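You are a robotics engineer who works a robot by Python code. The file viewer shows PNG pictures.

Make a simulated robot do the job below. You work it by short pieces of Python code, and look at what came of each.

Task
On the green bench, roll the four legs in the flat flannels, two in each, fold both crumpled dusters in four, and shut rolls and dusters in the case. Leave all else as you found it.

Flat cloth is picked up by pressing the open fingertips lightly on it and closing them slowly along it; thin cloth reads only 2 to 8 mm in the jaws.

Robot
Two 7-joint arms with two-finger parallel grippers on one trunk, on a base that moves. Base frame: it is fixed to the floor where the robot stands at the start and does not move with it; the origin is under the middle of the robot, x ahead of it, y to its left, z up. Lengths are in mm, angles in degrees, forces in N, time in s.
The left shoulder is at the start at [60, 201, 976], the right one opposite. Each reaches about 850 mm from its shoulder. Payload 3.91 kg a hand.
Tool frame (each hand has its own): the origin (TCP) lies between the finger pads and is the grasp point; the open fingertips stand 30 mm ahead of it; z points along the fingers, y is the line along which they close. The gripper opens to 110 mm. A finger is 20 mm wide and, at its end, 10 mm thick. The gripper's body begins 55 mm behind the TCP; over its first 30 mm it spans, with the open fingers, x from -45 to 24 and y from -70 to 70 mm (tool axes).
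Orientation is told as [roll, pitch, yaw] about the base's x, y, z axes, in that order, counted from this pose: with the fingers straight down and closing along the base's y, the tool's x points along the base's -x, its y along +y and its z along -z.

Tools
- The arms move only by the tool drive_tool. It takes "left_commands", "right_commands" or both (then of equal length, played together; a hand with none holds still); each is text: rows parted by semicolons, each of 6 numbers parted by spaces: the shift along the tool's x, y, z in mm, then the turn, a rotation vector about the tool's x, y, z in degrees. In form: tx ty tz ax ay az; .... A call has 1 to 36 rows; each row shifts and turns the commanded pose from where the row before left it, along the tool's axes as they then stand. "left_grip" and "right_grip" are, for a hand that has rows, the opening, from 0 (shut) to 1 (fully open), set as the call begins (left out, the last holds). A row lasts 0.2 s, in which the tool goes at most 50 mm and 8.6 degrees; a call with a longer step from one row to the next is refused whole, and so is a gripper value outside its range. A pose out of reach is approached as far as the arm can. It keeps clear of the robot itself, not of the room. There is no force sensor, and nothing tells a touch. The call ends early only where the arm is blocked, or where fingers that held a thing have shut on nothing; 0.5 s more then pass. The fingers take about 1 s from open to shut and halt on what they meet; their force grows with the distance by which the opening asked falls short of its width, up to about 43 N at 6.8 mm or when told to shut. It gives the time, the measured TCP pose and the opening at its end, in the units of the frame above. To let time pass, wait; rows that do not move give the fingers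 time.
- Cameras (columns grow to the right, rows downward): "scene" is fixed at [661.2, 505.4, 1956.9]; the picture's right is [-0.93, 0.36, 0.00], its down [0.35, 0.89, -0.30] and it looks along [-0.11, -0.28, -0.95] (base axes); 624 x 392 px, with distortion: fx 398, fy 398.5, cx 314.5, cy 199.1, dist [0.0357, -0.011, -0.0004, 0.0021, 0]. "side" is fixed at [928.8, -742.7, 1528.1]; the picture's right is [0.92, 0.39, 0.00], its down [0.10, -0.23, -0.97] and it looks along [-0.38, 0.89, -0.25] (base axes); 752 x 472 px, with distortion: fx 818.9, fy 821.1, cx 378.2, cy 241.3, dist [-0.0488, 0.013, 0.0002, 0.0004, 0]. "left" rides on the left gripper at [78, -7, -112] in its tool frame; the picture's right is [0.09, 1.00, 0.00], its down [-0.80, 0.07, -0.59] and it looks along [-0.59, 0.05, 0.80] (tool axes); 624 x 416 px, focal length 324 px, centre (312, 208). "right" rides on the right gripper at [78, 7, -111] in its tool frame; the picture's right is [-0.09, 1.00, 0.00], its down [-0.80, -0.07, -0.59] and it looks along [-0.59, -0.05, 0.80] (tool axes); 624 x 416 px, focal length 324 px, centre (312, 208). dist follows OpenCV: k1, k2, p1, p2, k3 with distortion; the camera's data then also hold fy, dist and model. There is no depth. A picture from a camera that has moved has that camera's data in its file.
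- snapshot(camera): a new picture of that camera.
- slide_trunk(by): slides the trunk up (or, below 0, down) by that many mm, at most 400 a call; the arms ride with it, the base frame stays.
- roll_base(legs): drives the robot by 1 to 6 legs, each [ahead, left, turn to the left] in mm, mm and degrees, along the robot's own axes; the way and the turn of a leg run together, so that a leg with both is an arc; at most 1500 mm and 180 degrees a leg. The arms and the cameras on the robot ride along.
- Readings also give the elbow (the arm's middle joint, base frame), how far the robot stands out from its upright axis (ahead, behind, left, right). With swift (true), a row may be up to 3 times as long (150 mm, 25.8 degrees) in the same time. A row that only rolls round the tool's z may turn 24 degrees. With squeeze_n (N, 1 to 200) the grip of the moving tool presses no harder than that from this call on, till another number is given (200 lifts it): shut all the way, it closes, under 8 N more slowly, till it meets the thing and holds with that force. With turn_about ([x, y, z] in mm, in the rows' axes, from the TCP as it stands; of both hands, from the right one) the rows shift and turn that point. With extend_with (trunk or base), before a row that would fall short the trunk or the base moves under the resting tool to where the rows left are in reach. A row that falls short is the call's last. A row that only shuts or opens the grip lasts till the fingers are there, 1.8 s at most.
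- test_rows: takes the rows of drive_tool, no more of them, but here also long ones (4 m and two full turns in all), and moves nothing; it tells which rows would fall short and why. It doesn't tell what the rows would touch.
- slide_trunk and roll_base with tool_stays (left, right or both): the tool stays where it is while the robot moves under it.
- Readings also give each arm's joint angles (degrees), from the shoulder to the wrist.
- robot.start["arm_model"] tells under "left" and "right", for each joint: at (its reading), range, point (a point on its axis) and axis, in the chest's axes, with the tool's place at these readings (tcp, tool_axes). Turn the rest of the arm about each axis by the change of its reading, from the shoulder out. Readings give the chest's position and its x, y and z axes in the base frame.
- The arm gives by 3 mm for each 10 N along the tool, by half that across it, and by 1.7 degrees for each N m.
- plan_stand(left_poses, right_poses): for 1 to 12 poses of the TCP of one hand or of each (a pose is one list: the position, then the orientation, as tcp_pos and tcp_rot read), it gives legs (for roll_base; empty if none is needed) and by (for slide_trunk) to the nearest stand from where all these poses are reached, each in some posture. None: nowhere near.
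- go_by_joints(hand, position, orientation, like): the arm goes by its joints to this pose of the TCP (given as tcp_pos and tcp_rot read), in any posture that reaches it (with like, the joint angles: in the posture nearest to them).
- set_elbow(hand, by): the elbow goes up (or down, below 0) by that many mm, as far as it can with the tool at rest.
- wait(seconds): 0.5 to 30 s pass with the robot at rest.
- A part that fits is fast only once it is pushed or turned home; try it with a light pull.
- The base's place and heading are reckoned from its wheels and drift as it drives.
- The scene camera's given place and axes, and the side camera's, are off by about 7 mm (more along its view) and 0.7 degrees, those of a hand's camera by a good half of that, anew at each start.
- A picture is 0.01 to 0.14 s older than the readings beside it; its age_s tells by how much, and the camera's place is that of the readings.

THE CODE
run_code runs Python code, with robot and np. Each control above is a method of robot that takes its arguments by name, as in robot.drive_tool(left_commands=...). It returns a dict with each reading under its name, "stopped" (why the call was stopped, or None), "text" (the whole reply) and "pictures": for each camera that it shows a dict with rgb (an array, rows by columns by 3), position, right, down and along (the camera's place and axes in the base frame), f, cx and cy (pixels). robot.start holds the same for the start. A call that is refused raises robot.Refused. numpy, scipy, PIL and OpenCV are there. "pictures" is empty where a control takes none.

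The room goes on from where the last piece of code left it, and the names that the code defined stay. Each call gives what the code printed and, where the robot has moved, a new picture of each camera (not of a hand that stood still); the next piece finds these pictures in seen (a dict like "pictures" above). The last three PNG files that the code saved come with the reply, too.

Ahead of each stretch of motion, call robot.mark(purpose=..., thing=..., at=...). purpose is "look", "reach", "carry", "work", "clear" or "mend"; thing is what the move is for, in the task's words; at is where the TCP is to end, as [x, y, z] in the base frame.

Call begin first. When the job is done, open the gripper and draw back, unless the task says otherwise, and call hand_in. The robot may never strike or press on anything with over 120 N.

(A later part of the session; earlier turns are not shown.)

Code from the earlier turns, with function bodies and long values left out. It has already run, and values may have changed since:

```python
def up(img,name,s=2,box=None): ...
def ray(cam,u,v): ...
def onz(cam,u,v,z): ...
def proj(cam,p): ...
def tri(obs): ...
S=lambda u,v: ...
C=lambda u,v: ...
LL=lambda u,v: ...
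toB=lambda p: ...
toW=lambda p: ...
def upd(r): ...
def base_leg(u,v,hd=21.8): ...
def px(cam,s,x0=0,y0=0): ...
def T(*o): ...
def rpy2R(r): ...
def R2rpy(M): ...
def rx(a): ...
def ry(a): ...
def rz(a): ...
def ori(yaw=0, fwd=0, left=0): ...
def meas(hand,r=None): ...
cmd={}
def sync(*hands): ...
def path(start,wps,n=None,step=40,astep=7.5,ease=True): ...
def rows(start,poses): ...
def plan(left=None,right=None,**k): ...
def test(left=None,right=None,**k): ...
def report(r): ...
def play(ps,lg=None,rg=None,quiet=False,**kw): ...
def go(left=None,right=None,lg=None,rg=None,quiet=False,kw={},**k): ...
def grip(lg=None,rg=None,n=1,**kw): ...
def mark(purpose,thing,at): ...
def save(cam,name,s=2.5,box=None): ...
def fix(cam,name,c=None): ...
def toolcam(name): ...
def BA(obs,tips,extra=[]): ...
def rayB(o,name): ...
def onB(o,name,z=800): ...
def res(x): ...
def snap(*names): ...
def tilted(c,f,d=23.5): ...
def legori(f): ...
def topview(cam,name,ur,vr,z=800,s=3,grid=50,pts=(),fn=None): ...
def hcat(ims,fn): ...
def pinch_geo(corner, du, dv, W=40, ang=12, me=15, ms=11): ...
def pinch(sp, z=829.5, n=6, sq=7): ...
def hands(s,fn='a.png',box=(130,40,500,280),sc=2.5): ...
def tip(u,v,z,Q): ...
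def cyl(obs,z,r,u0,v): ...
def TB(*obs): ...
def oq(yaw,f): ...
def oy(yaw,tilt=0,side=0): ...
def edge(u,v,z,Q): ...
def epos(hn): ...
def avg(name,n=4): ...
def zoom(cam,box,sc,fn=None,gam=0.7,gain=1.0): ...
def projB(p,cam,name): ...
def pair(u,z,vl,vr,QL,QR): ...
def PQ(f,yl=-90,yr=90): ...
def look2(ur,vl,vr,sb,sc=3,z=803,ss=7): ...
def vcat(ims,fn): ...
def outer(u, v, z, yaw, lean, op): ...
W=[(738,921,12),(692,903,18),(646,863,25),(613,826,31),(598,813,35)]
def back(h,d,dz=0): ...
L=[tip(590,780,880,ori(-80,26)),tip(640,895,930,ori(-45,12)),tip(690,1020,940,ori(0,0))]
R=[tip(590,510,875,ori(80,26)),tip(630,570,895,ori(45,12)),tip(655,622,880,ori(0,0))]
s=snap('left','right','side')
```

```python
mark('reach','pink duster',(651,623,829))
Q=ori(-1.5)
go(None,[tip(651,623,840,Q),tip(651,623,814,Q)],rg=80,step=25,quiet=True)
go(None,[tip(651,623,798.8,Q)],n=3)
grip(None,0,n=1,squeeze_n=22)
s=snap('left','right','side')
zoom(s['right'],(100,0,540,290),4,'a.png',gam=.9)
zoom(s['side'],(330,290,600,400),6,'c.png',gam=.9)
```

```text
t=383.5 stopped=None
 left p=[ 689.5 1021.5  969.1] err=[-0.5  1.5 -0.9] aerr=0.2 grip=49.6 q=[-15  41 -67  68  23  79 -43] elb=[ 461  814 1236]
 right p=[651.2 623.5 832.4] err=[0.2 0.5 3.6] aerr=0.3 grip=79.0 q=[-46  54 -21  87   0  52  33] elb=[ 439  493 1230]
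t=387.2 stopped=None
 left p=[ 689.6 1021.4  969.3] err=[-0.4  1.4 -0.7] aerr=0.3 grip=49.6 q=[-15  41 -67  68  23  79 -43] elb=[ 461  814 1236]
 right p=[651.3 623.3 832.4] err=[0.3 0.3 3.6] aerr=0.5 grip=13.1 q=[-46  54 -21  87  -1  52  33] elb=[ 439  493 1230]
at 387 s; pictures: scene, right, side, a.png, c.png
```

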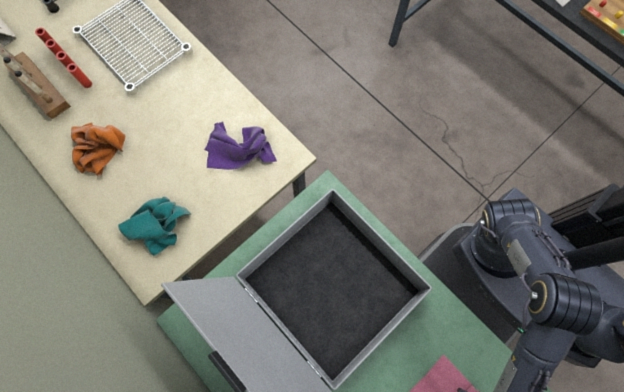

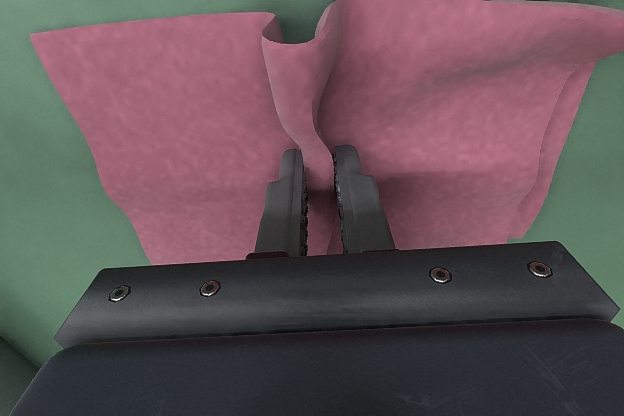

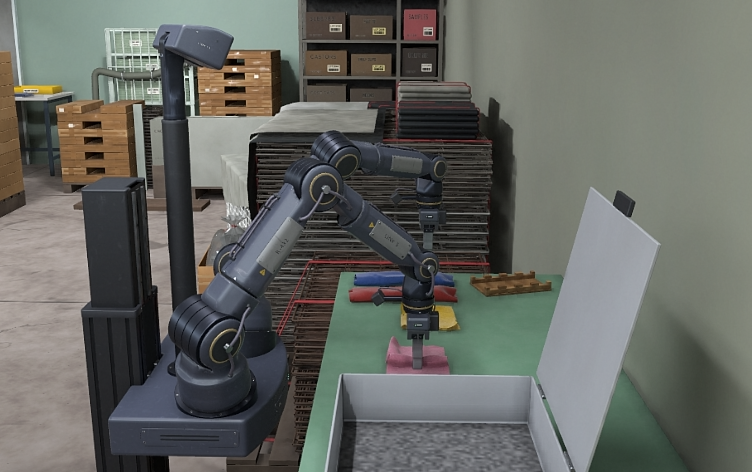

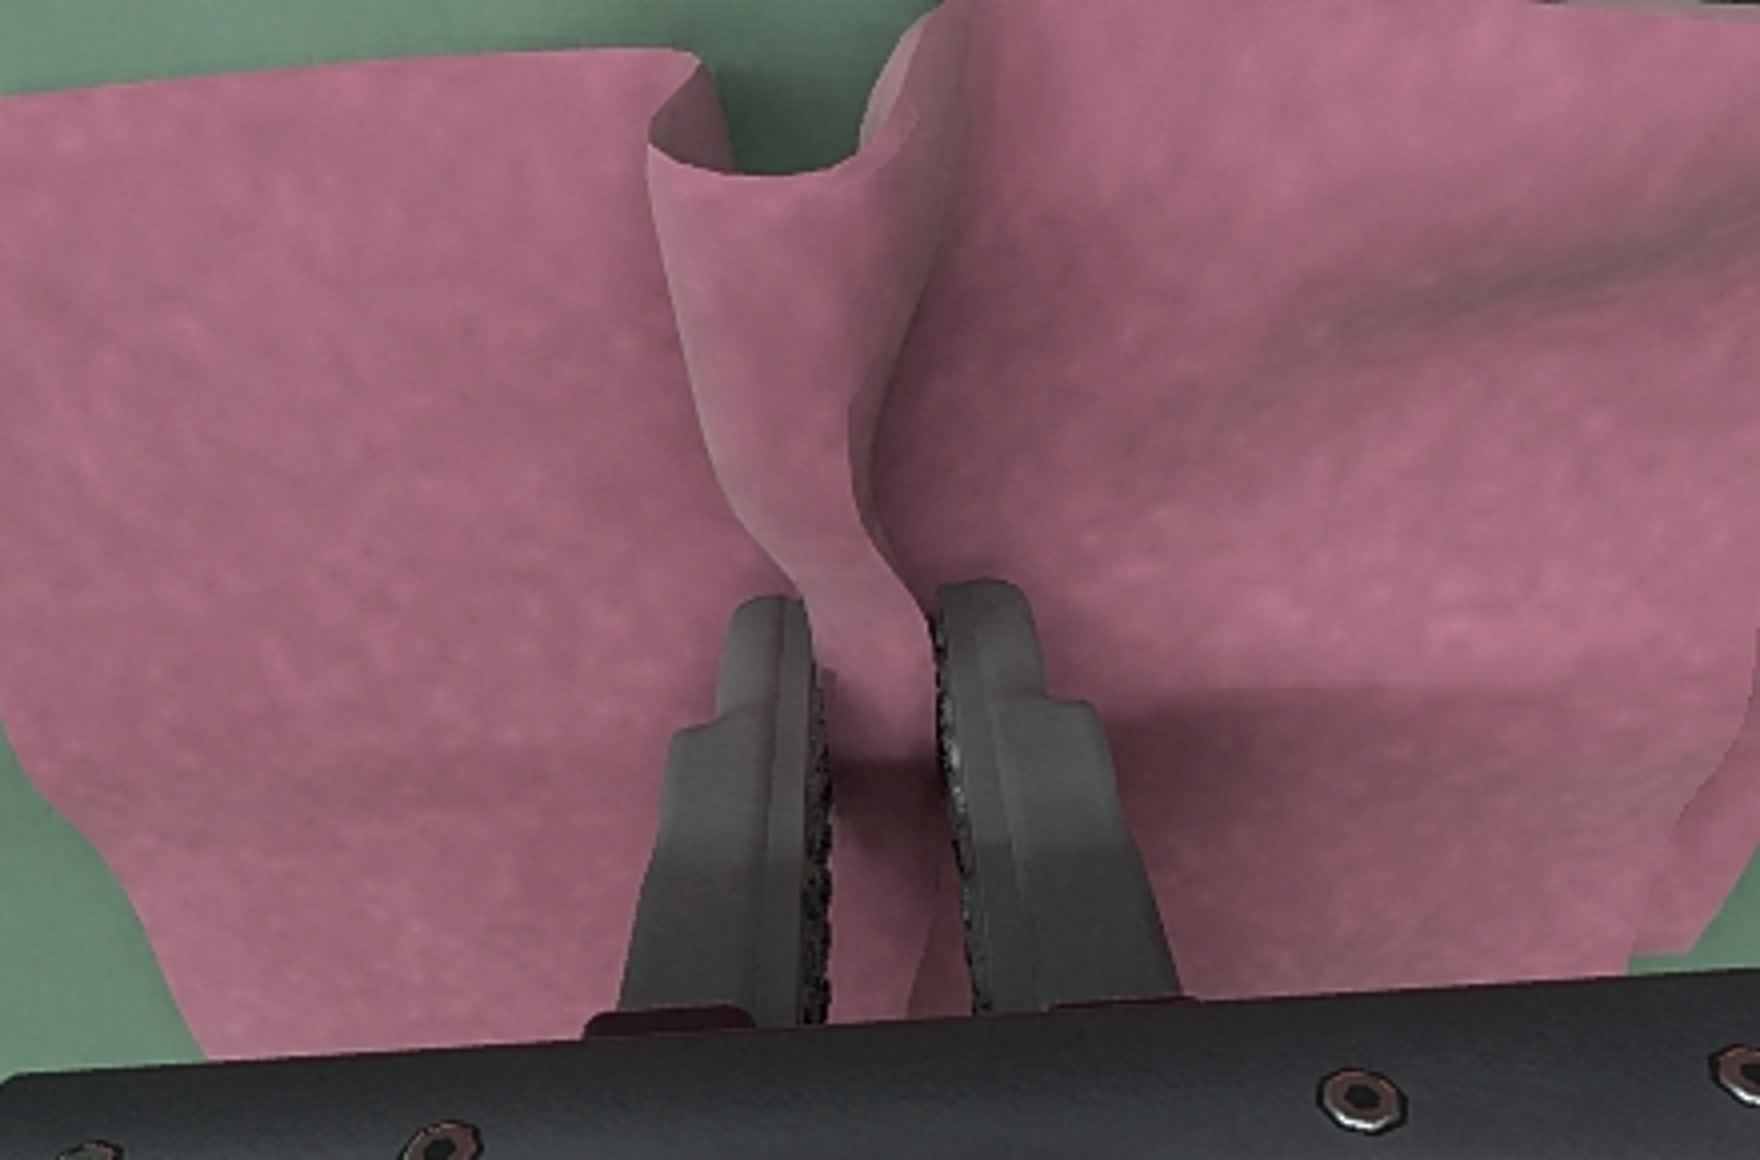

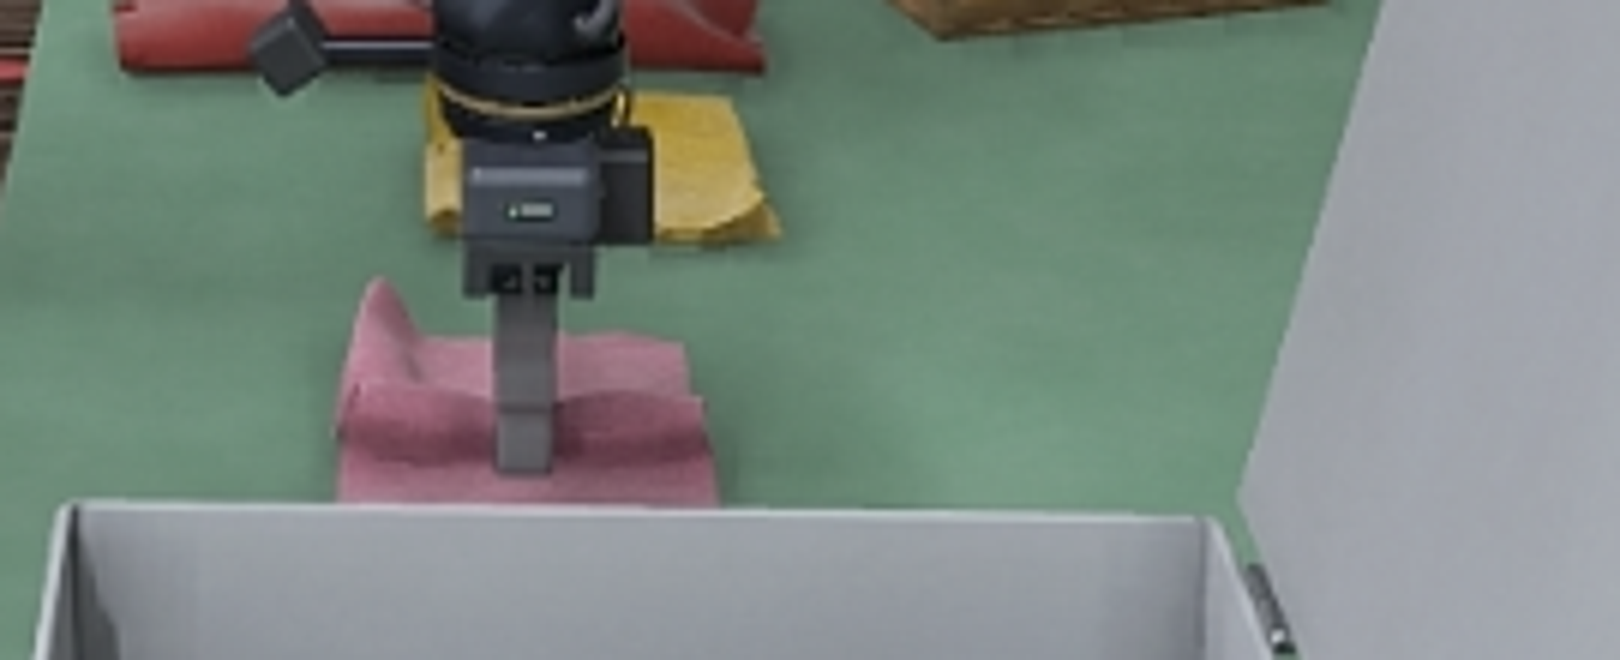

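```python
r=robot.snapshot(camera='right');print(r.keys());print(r.get('right_grip_width'))
topview(r['pictures']['right'],'right',(560,760),(470,790),z=804,s=5,grid=20,fn='a.png')
```

```text
dict_keys(['stopped', 'text', 'taken', 'pictures'])
None
at 387 s; pictures: a.png
```

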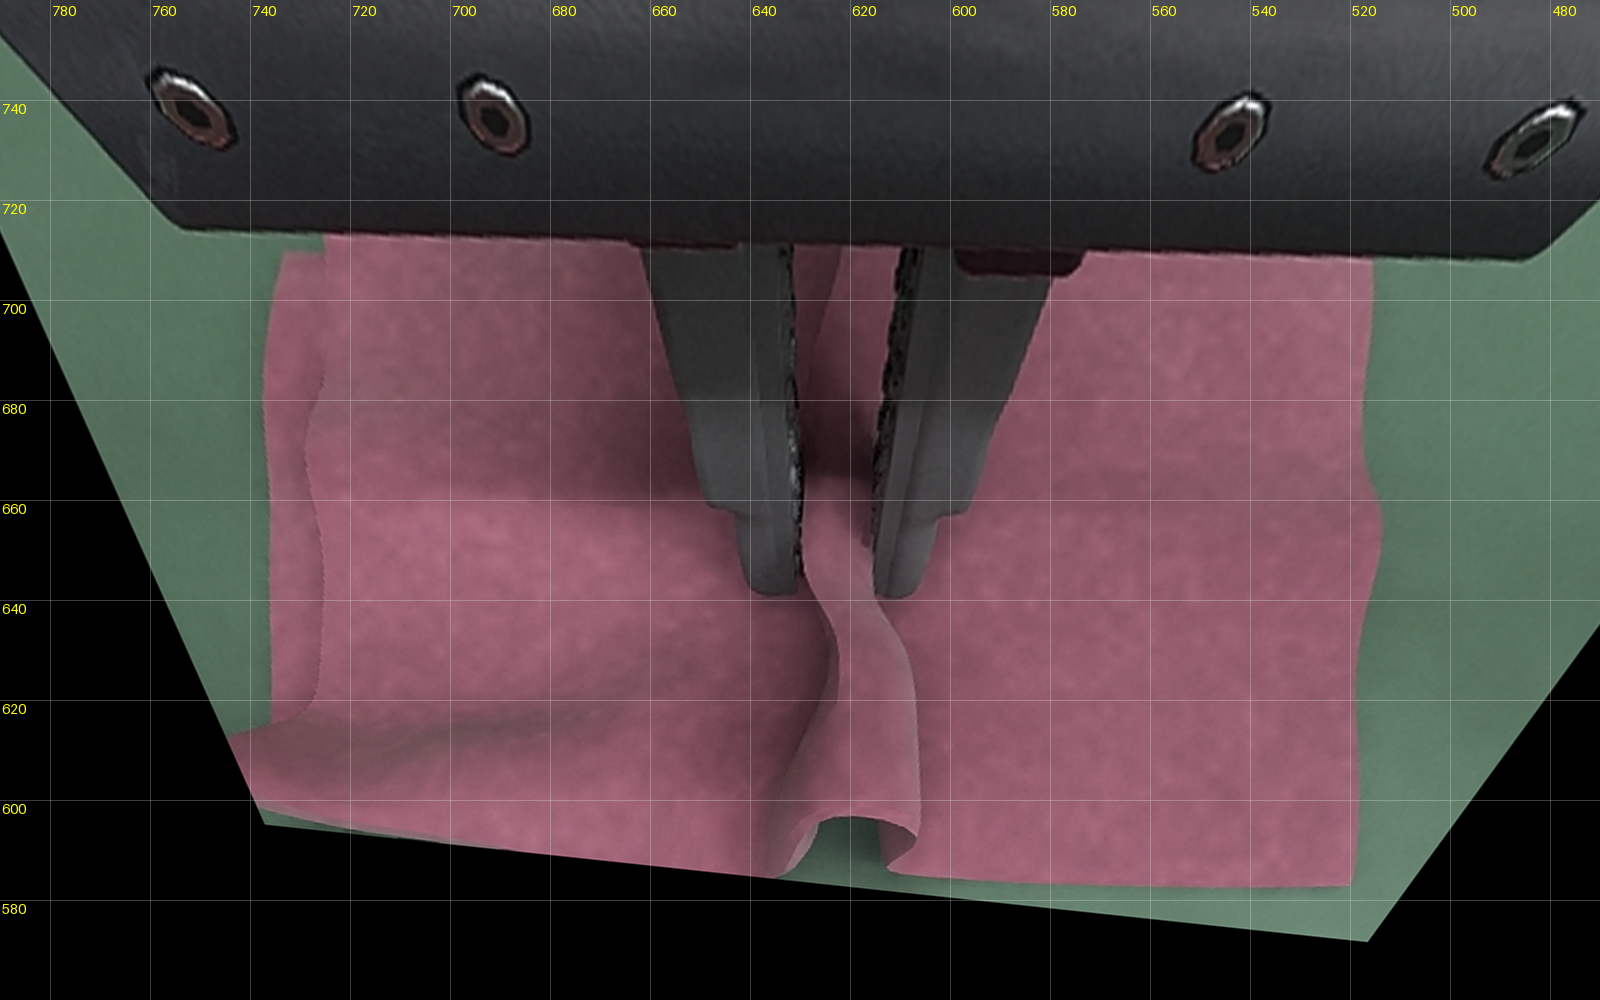

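```python
mark('work','pink duster',(684,735,842))
r=go(None,[tip(651,623,802,Q)],n=3)
print(r['right_grip_width'])
if 3<r['right_grip_width']<9:
    go(None,[tip(651,623,830,Q),tip(651,623,928,ori(0))],step=22)
s=snap('left','right','side')
zoom(s['right'],(100,0,540,290),4,'a.png',gam=.9)
zoom(s['side'],(330,270,600,400),6,'c.png',gam=.9)
```

```text
t=388.5 stopped=None
 left p=[ 689.6 1021.6  969.4] err=[-0.4  1.6 -0.6] aerr=0.2 grip=49.6 q=[-15  41 -67  68  23  79 -43] elb=[ 461  814 1236]
 right p=[651.3 622.7 832.8] err=[ 0.3 -0.3  0.8] aerr=0.4 grip=12.8 q=[-46  54 -21  87  -1  52  33] elb=[ 438  492 1231]
12.8
at 389 s; pictures: scene, side, a.png, c.png
```

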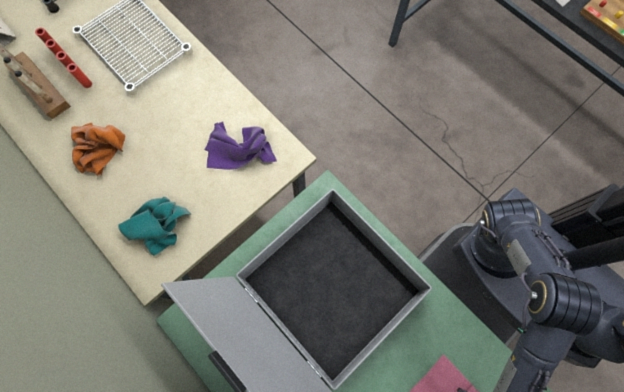

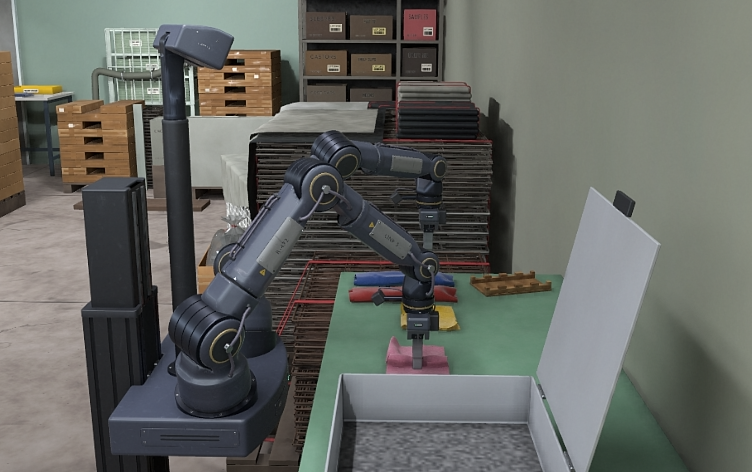

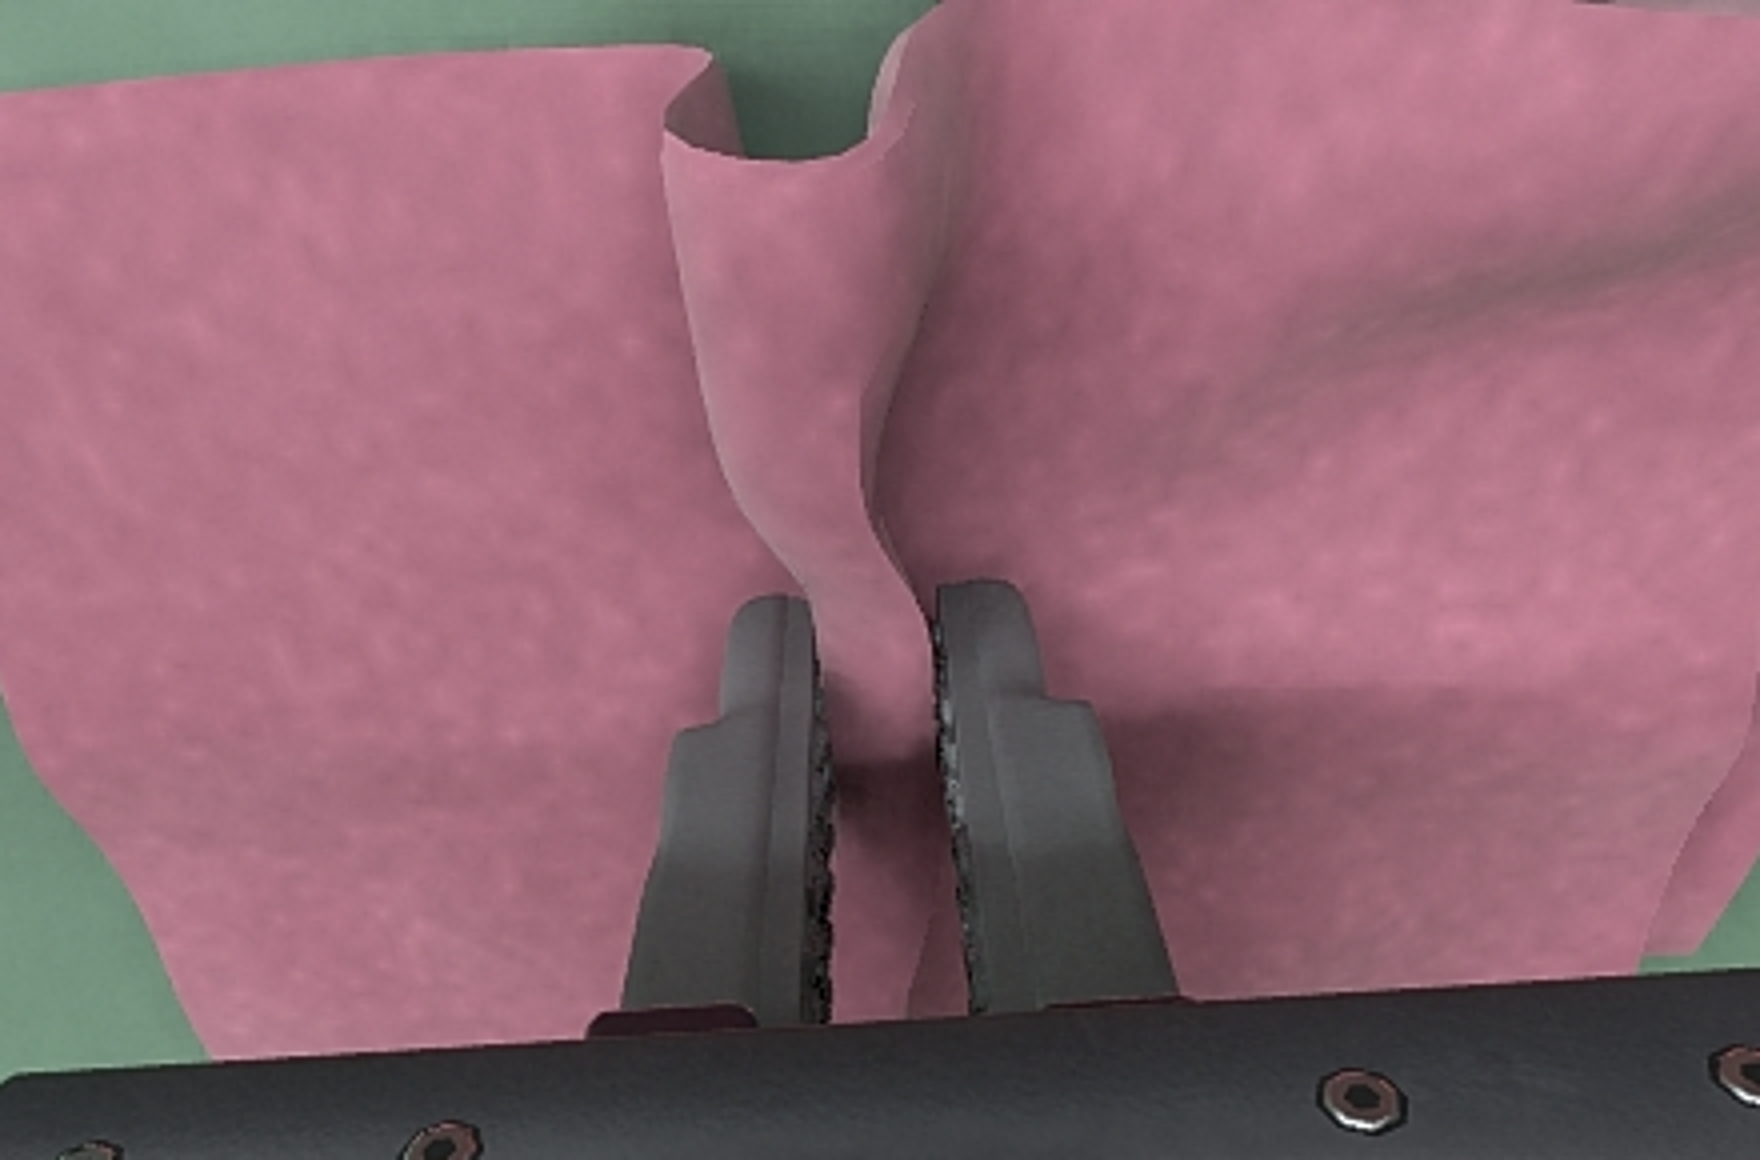

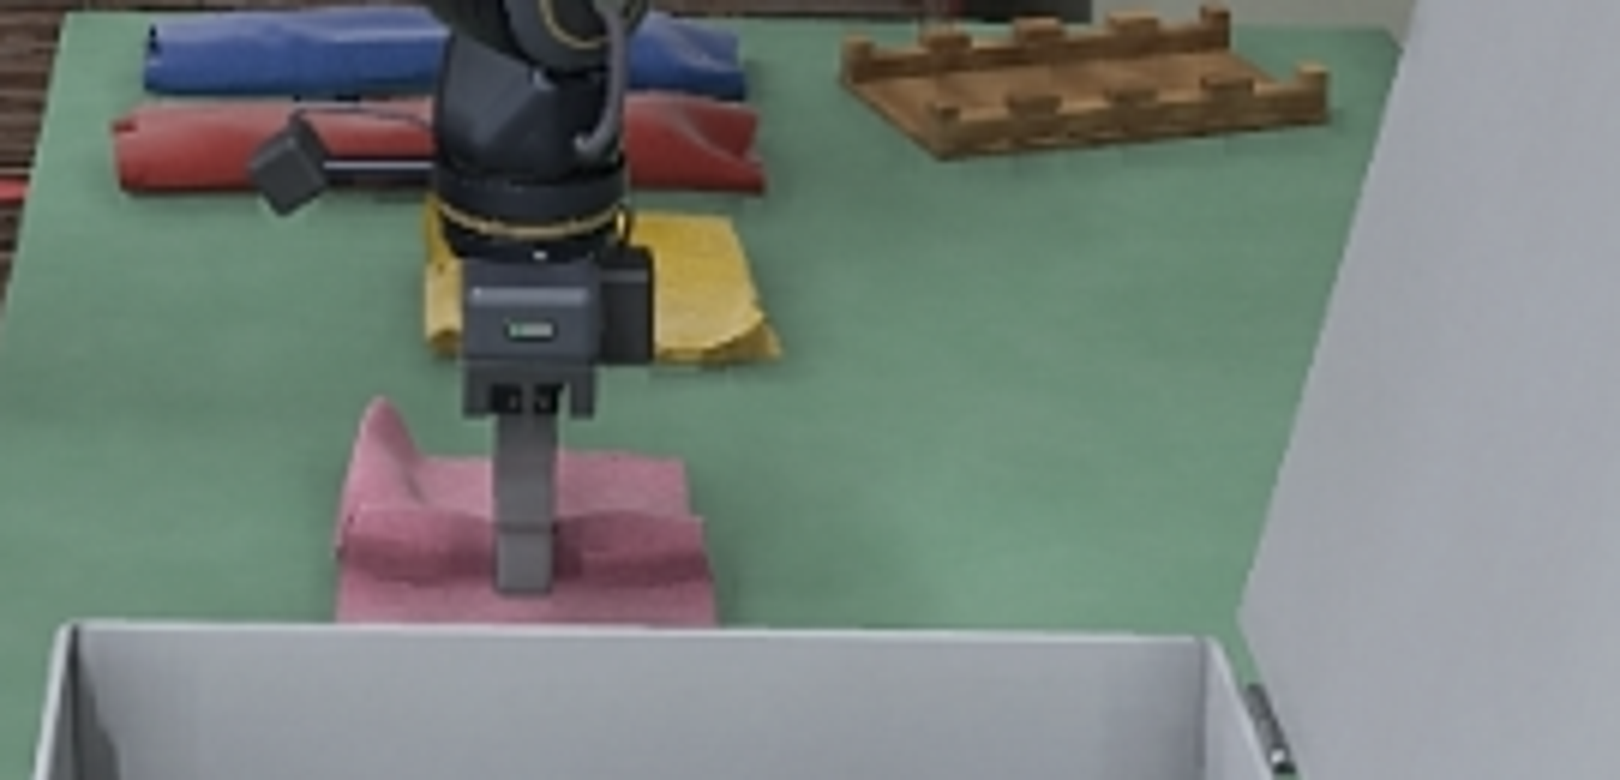

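```python
go(None,[tip(651,623,830,Q),tip(651,623,928,ori(0))],step=20)
s=snap('left','right','side')
zoom(s['right'],(100,0,540,290),4,'a.png',gam=.9)
zoom(s['side'],(330,270,600,400),6,'c.png',gam=.9)
zoom(avg('scene'),(380,320,520,392),10,'b.png',gam=.9)
```

```text
t=390.6 stopped=None
 left p=[ 689.7 1021.6  969.3] err=[-0.3  1.6 -0.7] aerr=0.2 grip=49.6 q=[-15  41 -67  68  23  79 -43] elb=[ 461  814 1235]
 right p=[650.8 622.8 958.2] err=[-0.2 -0.2  0.2] aerr=0.2 grip=12.5 q=[-50  44 -23  78  -2  71  32] elb=[ 398  464 1265]
at 391 s; pictures: scene, right, side, a.png, c.png, b.png
```

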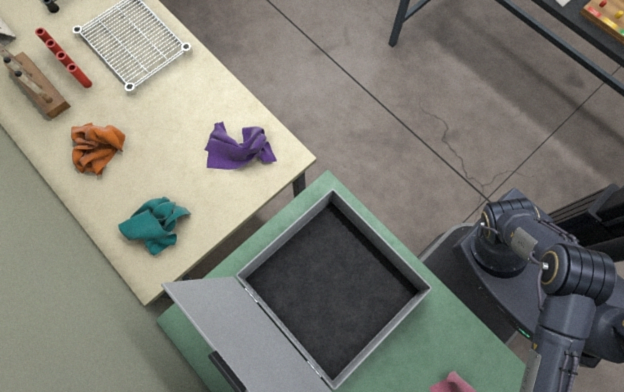

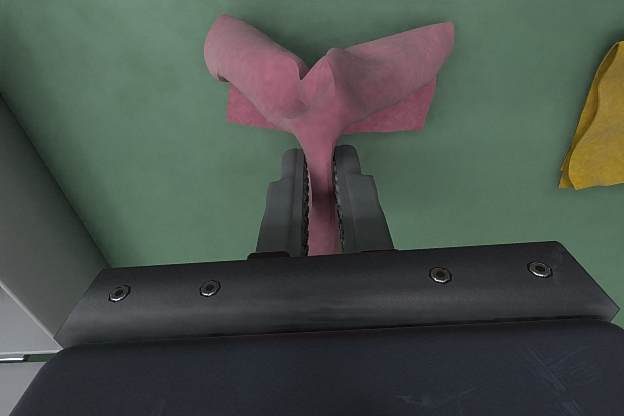

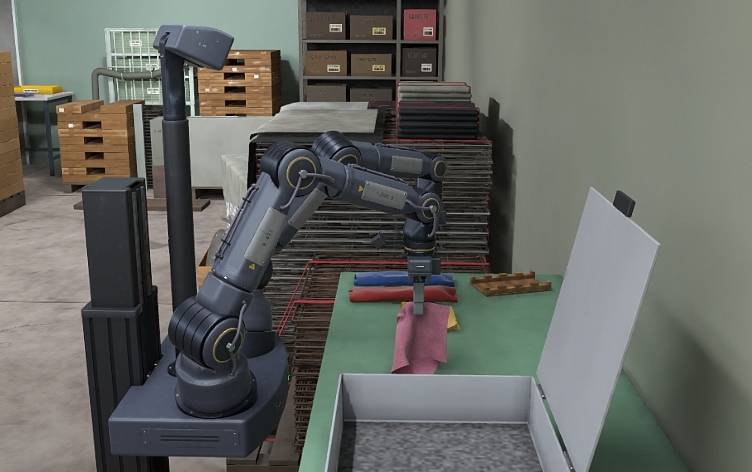

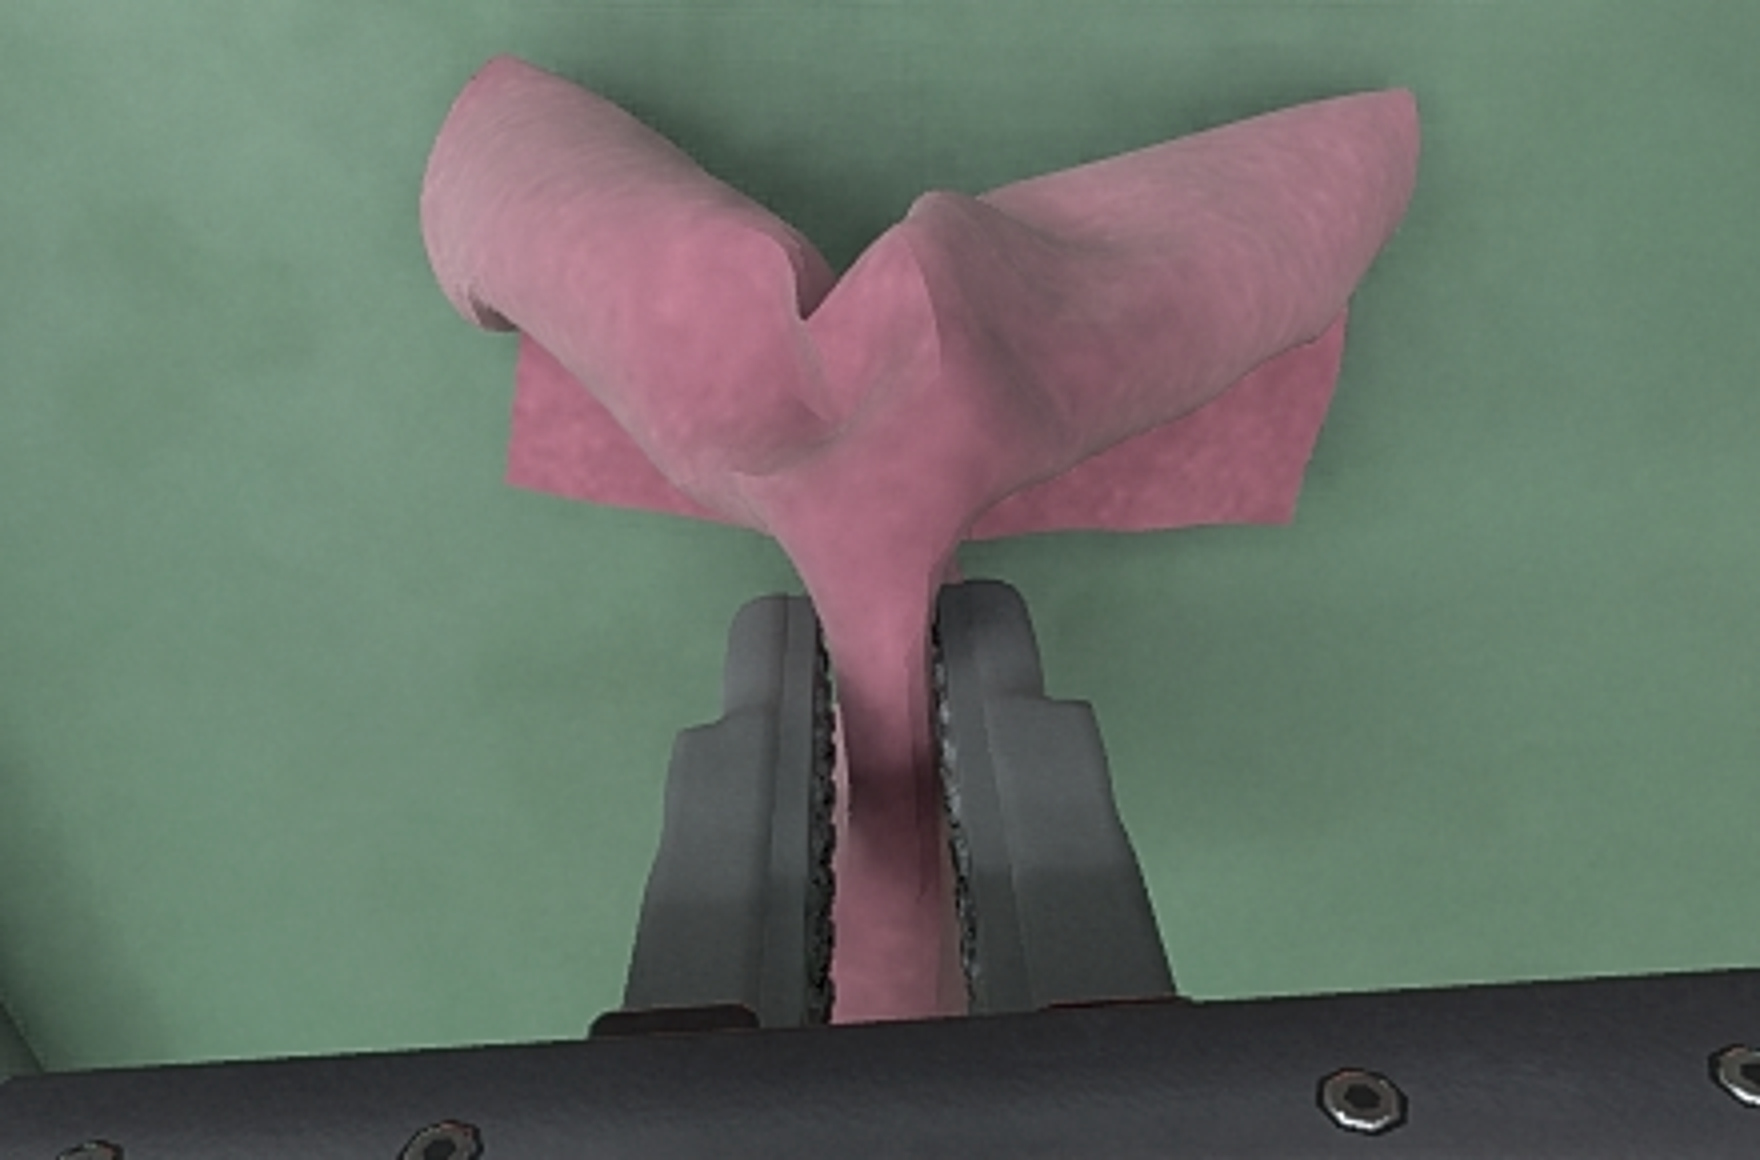

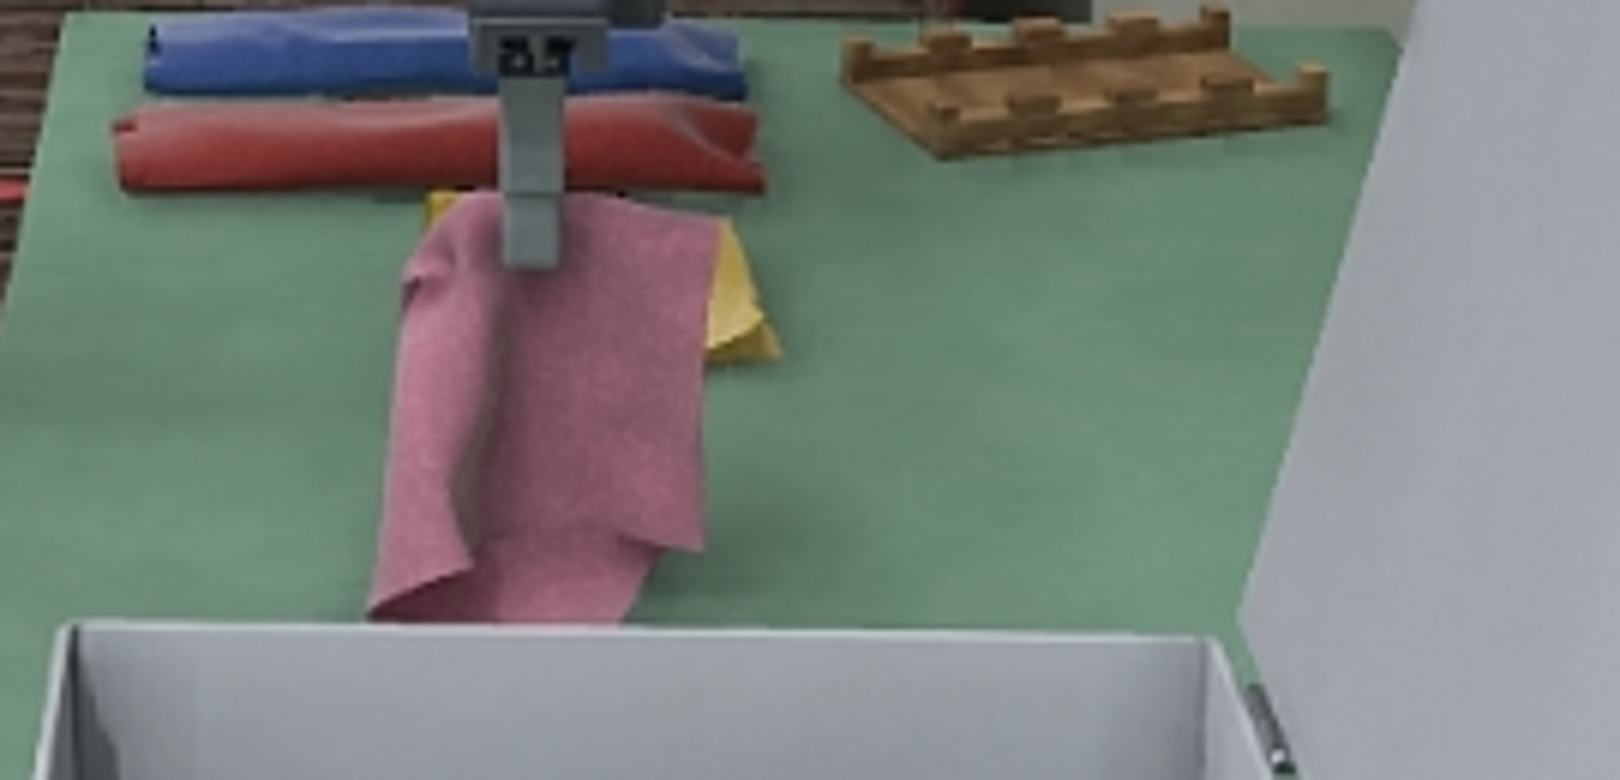

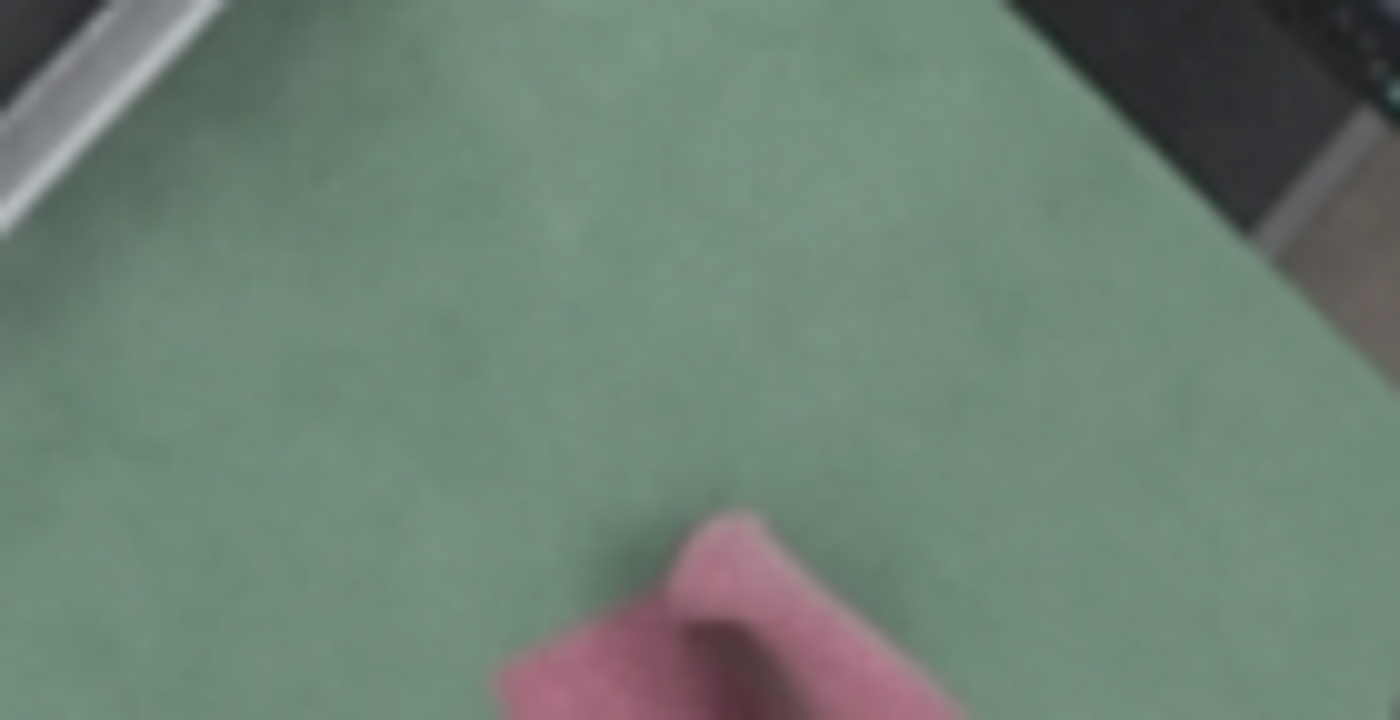

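```python
mark('mend','pink duster',(651,623,832))
topview(s['right'],'right',(540,760),(470,790),z=802,s=4,grid=20,fn='b.png')
go(None,[tip(651,623,862,Q)],step=18)
s=snap('left','right','side')
zoom(s['right'],(40,0,600,290),3.3,'a.png',gam=.9)
zoom(s['side'],(330,270,600,400),6,'c.png',gam=.9)
```

```text
t=392.4 stopped=None
 left p=[ 689.6 1021.6  969.3] err=[-0.4  1.6 -0.7] aerr=0.2 grip=49.6 q=[-15  41 -67  68  23  79 -43] elb=[ 461  814 1235]
 right p=[650.6 622.6 891.4] err=[-0.4 -0.4 -0.6] aerr=0.2 grip=12.5 q=[-48  48 -22  84  -1  60  33] elb=[ 417  479 1251]
at 393 s; pictures: scene, right, side, b.png, a.png, c.png
```

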